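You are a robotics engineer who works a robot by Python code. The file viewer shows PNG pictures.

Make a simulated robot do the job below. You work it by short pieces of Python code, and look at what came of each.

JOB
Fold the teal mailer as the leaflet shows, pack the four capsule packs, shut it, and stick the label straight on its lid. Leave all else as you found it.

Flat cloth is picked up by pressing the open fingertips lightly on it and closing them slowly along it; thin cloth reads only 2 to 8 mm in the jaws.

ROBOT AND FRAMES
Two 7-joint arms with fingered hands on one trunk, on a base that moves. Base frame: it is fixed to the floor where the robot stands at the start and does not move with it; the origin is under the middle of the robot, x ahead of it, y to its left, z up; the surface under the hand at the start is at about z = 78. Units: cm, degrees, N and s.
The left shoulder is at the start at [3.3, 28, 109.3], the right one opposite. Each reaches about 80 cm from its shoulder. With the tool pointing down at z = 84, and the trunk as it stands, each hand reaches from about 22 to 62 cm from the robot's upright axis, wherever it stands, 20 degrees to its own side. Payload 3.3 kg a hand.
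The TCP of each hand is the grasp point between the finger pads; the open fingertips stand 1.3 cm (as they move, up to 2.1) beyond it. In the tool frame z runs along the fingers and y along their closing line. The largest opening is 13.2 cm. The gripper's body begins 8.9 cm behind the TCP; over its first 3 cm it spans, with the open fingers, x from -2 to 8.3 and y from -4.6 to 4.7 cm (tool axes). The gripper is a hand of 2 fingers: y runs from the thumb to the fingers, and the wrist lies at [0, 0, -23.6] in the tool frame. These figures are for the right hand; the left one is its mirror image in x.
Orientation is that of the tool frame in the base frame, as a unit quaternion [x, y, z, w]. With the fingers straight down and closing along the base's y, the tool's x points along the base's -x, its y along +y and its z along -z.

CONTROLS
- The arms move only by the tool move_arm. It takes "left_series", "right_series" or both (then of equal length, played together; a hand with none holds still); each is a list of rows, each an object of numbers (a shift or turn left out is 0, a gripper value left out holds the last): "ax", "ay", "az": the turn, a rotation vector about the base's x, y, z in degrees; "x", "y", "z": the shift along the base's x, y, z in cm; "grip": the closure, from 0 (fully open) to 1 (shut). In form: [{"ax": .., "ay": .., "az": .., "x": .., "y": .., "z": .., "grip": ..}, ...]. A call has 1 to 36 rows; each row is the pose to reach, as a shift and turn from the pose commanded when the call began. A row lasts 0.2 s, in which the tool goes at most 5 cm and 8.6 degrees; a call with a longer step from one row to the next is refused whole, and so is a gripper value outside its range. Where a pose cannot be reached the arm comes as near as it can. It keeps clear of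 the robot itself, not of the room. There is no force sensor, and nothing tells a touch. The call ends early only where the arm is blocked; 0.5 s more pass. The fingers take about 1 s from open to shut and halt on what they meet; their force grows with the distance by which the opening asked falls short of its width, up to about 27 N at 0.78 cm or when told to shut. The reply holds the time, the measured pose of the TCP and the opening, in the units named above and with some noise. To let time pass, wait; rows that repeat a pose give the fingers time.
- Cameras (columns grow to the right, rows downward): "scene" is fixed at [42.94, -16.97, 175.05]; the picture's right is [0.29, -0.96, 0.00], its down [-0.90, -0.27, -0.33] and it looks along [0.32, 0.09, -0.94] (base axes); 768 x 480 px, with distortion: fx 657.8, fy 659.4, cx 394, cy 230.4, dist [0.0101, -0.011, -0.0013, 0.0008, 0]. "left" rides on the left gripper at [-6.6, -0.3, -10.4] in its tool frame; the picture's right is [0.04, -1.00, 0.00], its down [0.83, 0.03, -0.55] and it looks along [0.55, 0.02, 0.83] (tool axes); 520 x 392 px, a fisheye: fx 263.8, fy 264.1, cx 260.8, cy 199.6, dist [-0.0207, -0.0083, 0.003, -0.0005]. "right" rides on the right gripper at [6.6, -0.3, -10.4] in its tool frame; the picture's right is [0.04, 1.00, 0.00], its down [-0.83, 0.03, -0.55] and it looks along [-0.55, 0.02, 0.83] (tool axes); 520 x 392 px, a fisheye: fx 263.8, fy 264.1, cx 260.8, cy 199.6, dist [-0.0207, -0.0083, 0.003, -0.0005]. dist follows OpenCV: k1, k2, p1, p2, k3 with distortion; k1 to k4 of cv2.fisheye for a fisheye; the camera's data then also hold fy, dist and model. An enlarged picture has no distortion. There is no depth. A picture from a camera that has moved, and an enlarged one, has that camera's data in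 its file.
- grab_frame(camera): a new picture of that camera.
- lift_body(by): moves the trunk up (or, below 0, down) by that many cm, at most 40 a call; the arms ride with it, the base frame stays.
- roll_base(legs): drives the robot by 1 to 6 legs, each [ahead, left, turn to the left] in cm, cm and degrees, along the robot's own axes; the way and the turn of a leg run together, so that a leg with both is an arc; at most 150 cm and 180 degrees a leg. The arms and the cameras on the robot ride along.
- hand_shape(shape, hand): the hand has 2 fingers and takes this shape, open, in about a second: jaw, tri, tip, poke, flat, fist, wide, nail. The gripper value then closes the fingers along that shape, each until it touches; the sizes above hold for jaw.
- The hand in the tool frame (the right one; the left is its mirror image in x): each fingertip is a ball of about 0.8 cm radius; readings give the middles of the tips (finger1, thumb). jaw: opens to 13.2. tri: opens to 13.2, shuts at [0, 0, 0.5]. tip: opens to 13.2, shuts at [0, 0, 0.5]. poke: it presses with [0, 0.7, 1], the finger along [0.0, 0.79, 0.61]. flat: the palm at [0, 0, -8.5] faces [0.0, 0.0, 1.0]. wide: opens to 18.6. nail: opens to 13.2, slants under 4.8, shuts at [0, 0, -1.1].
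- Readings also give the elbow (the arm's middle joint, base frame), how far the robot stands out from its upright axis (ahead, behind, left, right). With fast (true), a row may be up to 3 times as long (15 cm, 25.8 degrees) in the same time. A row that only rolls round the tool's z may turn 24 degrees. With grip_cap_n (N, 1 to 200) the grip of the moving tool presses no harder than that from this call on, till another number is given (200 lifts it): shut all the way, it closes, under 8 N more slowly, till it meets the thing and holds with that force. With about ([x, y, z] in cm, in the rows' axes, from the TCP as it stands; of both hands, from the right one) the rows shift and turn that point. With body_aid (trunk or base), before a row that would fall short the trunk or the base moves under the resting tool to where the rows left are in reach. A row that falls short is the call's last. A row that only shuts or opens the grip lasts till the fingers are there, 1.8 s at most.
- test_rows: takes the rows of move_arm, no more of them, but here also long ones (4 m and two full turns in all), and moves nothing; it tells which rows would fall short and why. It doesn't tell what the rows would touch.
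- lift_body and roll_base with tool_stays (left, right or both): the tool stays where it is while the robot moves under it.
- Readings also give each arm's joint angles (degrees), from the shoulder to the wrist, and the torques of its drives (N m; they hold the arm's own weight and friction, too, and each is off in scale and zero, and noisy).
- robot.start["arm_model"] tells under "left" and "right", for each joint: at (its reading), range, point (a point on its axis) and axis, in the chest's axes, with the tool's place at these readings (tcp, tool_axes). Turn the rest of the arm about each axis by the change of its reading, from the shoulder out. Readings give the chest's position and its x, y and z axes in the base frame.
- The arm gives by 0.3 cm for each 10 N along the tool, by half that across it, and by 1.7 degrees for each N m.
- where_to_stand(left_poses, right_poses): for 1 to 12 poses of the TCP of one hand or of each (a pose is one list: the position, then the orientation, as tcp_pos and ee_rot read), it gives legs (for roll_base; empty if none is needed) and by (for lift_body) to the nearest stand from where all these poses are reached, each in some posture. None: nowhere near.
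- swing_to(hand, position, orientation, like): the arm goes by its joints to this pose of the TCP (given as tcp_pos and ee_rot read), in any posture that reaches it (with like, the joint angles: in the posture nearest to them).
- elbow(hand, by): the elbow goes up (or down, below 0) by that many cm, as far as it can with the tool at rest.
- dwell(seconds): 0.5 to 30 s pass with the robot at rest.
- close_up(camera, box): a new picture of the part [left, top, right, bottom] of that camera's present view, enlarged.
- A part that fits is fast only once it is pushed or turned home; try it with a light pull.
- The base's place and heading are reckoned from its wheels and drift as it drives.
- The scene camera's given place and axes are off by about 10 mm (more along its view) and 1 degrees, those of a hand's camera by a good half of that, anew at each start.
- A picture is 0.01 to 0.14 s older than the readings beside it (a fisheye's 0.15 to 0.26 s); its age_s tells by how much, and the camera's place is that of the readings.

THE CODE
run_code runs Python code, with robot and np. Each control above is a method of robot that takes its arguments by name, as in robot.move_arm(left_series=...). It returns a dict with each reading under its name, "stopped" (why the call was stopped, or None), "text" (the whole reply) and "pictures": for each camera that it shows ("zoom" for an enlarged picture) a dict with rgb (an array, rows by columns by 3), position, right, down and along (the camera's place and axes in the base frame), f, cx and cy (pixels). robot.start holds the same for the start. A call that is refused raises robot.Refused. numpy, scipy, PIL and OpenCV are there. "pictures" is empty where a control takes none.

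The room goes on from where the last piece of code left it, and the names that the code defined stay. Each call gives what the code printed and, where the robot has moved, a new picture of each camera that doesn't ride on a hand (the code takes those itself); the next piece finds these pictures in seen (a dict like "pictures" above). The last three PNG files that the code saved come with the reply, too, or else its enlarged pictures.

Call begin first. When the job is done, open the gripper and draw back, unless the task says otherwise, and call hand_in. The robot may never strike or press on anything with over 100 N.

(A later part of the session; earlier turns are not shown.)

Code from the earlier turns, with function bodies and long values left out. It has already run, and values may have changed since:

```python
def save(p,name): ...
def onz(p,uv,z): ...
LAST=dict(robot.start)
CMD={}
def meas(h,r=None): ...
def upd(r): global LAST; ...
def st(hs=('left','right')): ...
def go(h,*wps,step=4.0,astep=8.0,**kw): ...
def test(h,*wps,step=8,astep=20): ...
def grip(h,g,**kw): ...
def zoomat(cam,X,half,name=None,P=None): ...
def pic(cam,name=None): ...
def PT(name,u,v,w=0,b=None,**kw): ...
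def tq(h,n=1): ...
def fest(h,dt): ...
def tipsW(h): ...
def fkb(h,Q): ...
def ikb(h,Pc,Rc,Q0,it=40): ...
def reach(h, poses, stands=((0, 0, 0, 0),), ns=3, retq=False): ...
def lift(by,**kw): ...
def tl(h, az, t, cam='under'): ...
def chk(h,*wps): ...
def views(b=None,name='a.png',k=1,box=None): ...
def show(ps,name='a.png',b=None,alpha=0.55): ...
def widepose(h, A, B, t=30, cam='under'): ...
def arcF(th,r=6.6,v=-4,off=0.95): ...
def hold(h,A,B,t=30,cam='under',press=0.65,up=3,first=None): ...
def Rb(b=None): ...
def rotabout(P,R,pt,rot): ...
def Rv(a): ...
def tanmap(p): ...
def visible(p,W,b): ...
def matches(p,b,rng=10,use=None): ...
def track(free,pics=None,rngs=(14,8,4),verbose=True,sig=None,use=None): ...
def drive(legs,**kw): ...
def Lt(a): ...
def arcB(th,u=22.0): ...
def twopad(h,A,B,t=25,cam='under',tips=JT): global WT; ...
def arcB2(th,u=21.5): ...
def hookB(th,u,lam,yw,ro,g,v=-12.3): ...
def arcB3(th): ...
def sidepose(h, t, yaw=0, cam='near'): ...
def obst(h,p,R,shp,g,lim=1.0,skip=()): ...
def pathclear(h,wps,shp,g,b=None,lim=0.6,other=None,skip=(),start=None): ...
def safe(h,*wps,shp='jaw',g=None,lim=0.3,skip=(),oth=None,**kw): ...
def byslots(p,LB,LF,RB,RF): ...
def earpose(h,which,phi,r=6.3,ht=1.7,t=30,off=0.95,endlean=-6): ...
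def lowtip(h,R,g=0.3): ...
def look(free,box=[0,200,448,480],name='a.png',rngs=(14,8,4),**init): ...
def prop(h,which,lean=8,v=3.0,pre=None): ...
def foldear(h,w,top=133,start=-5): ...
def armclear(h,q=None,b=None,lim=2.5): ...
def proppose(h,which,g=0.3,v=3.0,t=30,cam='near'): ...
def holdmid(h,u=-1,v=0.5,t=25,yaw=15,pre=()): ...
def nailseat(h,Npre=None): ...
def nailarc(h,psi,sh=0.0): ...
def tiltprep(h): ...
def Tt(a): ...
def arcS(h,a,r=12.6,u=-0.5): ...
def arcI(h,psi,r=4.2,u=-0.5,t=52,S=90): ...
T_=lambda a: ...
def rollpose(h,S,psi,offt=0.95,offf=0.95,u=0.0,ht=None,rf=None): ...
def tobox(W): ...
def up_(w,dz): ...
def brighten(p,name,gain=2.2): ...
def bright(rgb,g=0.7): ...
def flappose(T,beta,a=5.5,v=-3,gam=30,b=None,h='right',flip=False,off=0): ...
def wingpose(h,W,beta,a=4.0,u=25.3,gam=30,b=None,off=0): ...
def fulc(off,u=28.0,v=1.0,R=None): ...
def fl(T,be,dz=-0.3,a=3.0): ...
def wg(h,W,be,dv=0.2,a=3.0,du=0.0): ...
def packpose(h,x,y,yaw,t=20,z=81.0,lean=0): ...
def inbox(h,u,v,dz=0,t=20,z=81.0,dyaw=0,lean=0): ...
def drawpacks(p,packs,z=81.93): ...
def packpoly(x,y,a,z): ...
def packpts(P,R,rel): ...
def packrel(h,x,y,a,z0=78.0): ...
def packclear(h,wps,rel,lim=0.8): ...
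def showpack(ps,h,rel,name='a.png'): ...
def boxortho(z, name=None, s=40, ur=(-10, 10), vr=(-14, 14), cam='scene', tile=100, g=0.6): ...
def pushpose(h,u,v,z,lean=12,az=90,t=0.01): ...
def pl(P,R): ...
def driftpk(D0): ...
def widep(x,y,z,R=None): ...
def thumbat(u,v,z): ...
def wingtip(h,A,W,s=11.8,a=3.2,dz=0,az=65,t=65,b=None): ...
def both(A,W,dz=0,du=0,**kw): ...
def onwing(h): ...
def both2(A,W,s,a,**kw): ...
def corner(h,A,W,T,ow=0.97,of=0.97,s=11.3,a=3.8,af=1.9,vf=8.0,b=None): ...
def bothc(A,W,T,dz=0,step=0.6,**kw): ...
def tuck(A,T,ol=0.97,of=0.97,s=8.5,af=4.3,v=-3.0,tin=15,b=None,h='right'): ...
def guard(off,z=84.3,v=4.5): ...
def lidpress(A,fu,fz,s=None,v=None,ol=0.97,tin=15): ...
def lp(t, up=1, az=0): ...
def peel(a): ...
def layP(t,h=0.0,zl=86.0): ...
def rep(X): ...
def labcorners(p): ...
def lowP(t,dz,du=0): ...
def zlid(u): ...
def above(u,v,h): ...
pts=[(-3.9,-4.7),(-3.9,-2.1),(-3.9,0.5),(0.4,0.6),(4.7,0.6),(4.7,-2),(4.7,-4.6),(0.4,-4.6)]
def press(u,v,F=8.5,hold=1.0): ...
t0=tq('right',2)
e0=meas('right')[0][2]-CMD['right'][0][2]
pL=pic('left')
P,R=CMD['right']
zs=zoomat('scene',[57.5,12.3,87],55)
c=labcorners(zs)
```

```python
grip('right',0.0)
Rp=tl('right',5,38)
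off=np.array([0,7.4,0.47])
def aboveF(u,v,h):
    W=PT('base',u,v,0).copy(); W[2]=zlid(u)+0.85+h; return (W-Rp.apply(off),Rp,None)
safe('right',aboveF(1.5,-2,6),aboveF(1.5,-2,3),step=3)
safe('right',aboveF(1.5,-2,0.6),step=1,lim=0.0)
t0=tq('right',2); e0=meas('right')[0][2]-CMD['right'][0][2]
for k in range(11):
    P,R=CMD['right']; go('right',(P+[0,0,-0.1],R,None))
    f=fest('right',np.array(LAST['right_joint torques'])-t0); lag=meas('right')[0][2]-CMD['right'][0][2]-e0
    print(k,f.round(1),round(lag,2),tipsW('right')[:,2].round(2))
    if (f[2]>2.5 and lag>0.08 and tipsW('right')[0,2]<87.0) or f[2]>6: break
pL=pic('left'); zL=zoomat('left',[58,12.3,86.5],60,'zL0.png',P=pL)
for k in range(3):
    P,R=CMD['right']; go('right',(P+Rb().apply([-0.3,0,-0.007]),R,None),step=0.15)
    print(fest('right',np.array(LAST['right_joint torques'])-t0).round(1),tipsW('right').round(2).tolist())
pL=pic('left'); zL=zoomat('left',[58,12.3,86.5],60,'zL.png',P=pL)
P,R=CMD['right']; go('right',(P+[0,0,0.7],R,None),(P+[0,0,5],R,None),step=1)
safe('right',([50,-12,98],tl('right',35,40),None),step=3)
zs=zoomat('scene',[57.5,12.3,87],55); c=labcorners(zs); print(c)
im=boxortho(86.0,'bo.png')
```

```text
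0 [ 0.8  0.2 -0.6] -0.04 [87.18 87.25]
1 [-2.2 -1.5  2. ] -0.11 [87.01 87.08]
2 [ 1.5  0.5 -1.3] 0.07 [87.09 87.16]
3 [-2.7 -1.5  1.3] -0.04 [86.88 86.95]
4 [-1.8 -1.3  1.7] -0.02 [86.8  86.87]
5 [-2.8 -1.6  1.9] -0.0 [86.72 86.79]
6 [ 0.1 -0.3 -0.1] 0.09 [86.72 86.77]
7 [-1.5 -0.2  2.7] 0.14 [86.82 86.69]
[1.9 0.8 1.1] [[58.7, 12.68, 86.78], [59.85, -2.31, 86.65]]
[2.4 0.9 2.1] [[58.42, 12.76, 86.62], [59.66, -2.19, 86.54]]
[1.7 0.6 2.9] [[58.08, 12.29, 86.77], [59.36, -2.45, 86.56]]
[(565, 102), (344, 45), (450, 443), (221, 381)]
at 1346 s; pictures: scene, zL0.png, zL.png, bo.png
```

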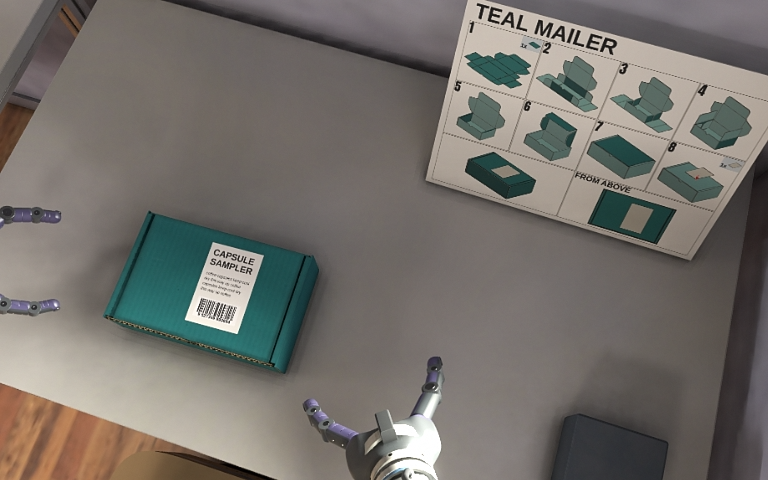

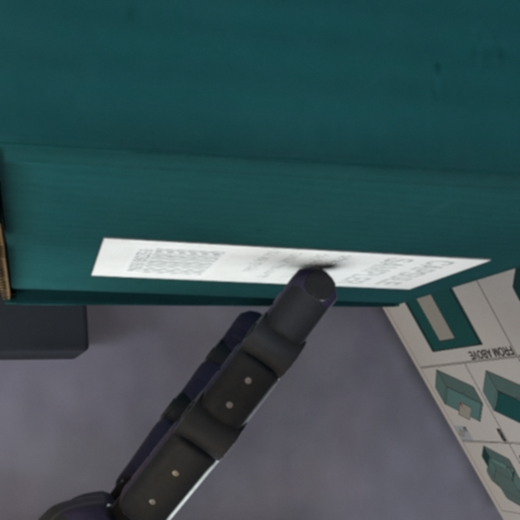

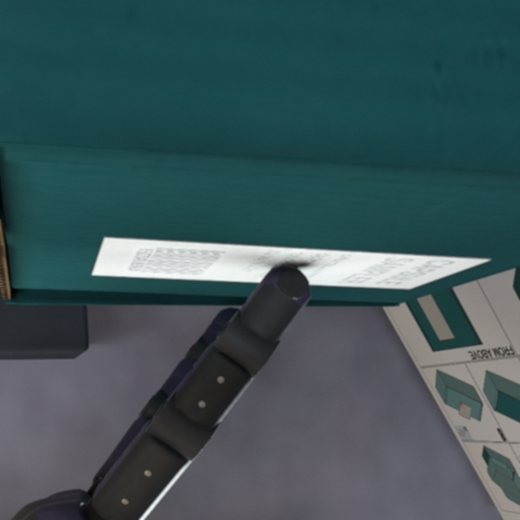

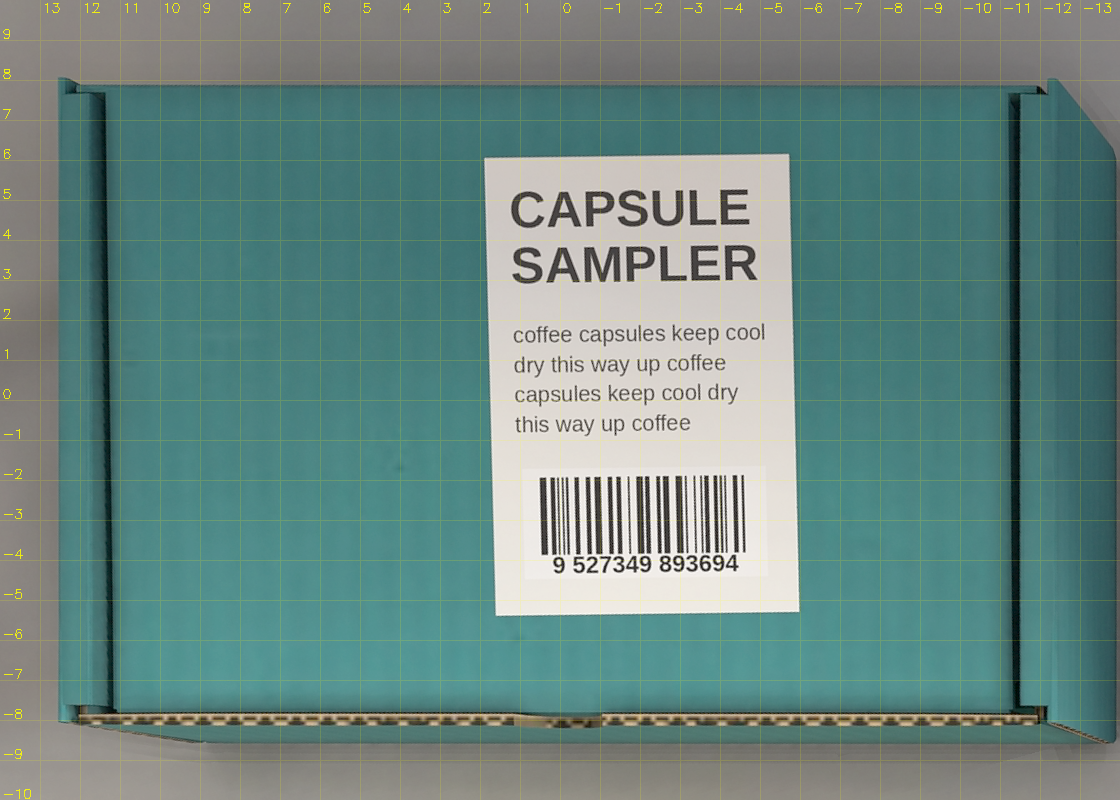

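```python
safe('left',([48,39,95],tl('left',60,60),0.0),([38,36,94],tl('left',55,60),0.0),step=3)
safe('right',([40,-14,98],tl('right',35,40),0.0),step=3)
upd(robot.dwell(seconds=15)); st()
pL=pic('left'); zL=zoomat('left',[55,14.4,83],80,P=pL)
save(np.ascontiguousarray(bright(zL['rgb'][::-1,::-1],0.7)),'zL.png')
now=pic('scene'); save(np.vstack([robot.start['pictures']['scene']['rgb'],now['rgb']]),'cmp.png')
zs=zoomat('scene',[56,14,84],95,'zs.png')
```

```text
left p [38.03 35.98 93.9 ] err [ 0.03 -0.02 -0.1 ] rerr [ 0.2   0.05 -0.1 ] z [ 0.5  -0.71 -0.5 ] y [-0.82 -0.57 -0.  ] open 13.11 q [50.0, 66.6, -112.0, 118.5, 17.4, -6.0, -41.9]
right p [ 39.89 -14.03  98.17] err [-0.11 -0.03  0.17] rerr [-0.04  0.27 -0.05] z [ 0.52  0.37 -0.77] y [-0.57  0.82  0.  ] open 13.14 q [30.9, 83.6, -59.7, 128.3, -27.6, -18.8, -12.0]
at 1365 s; pictures: scene, zL.png, cmp.png, zs.png
```

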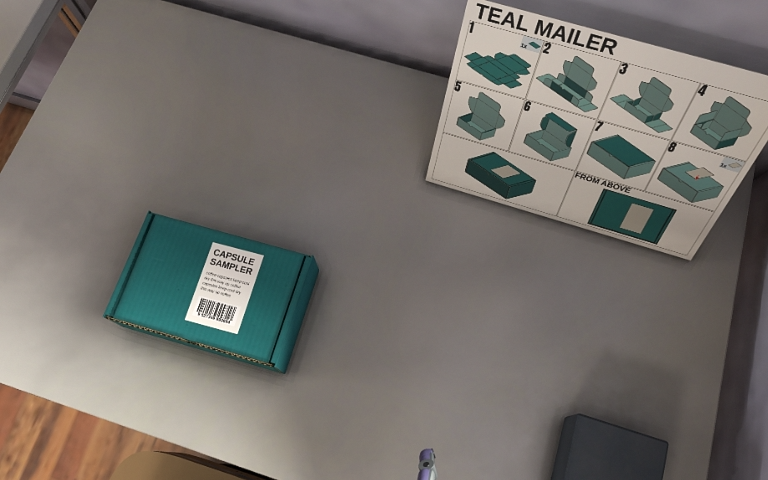

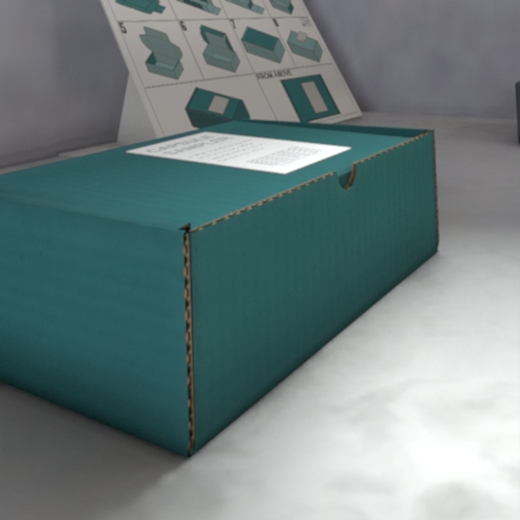

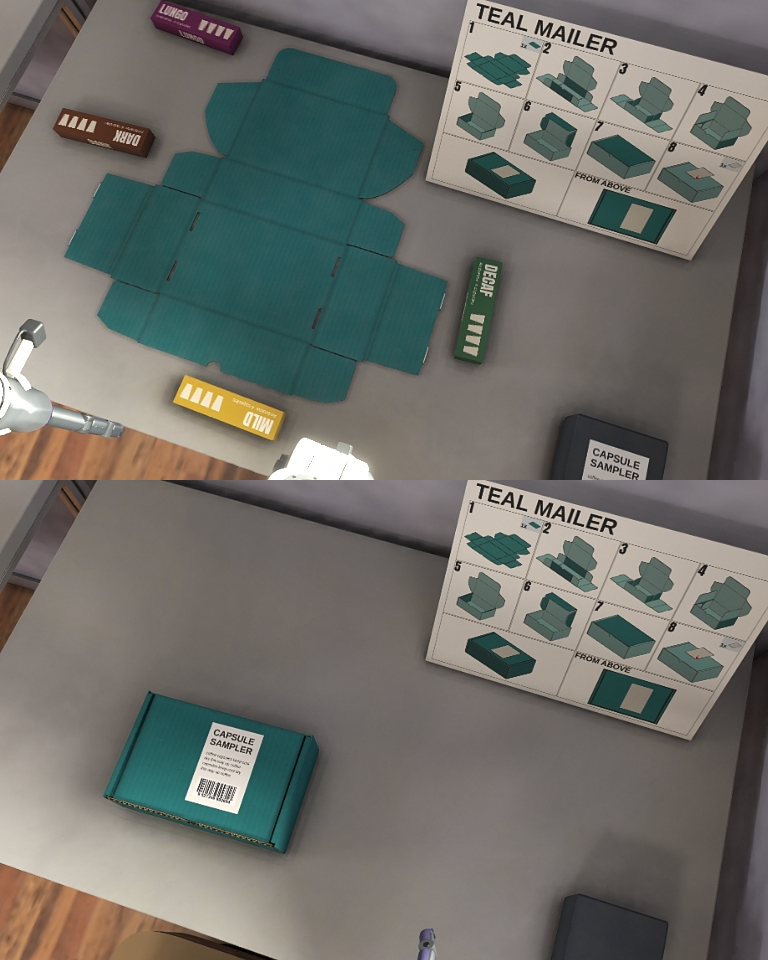

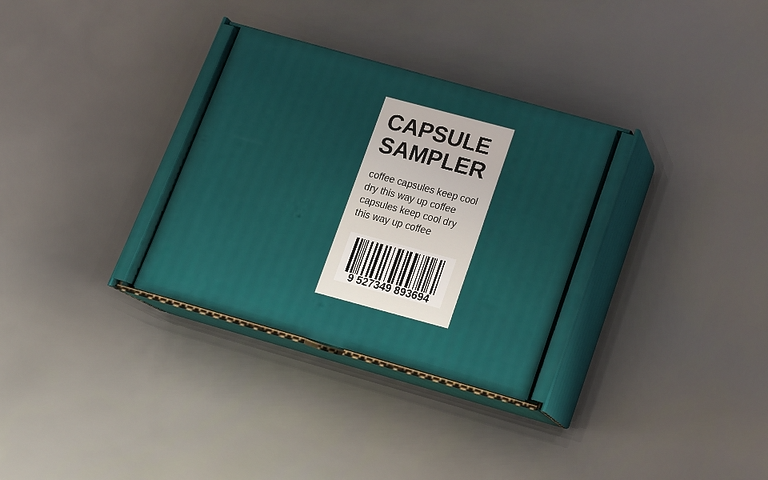

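Request:
hand_in()

```text
Handed in.
```

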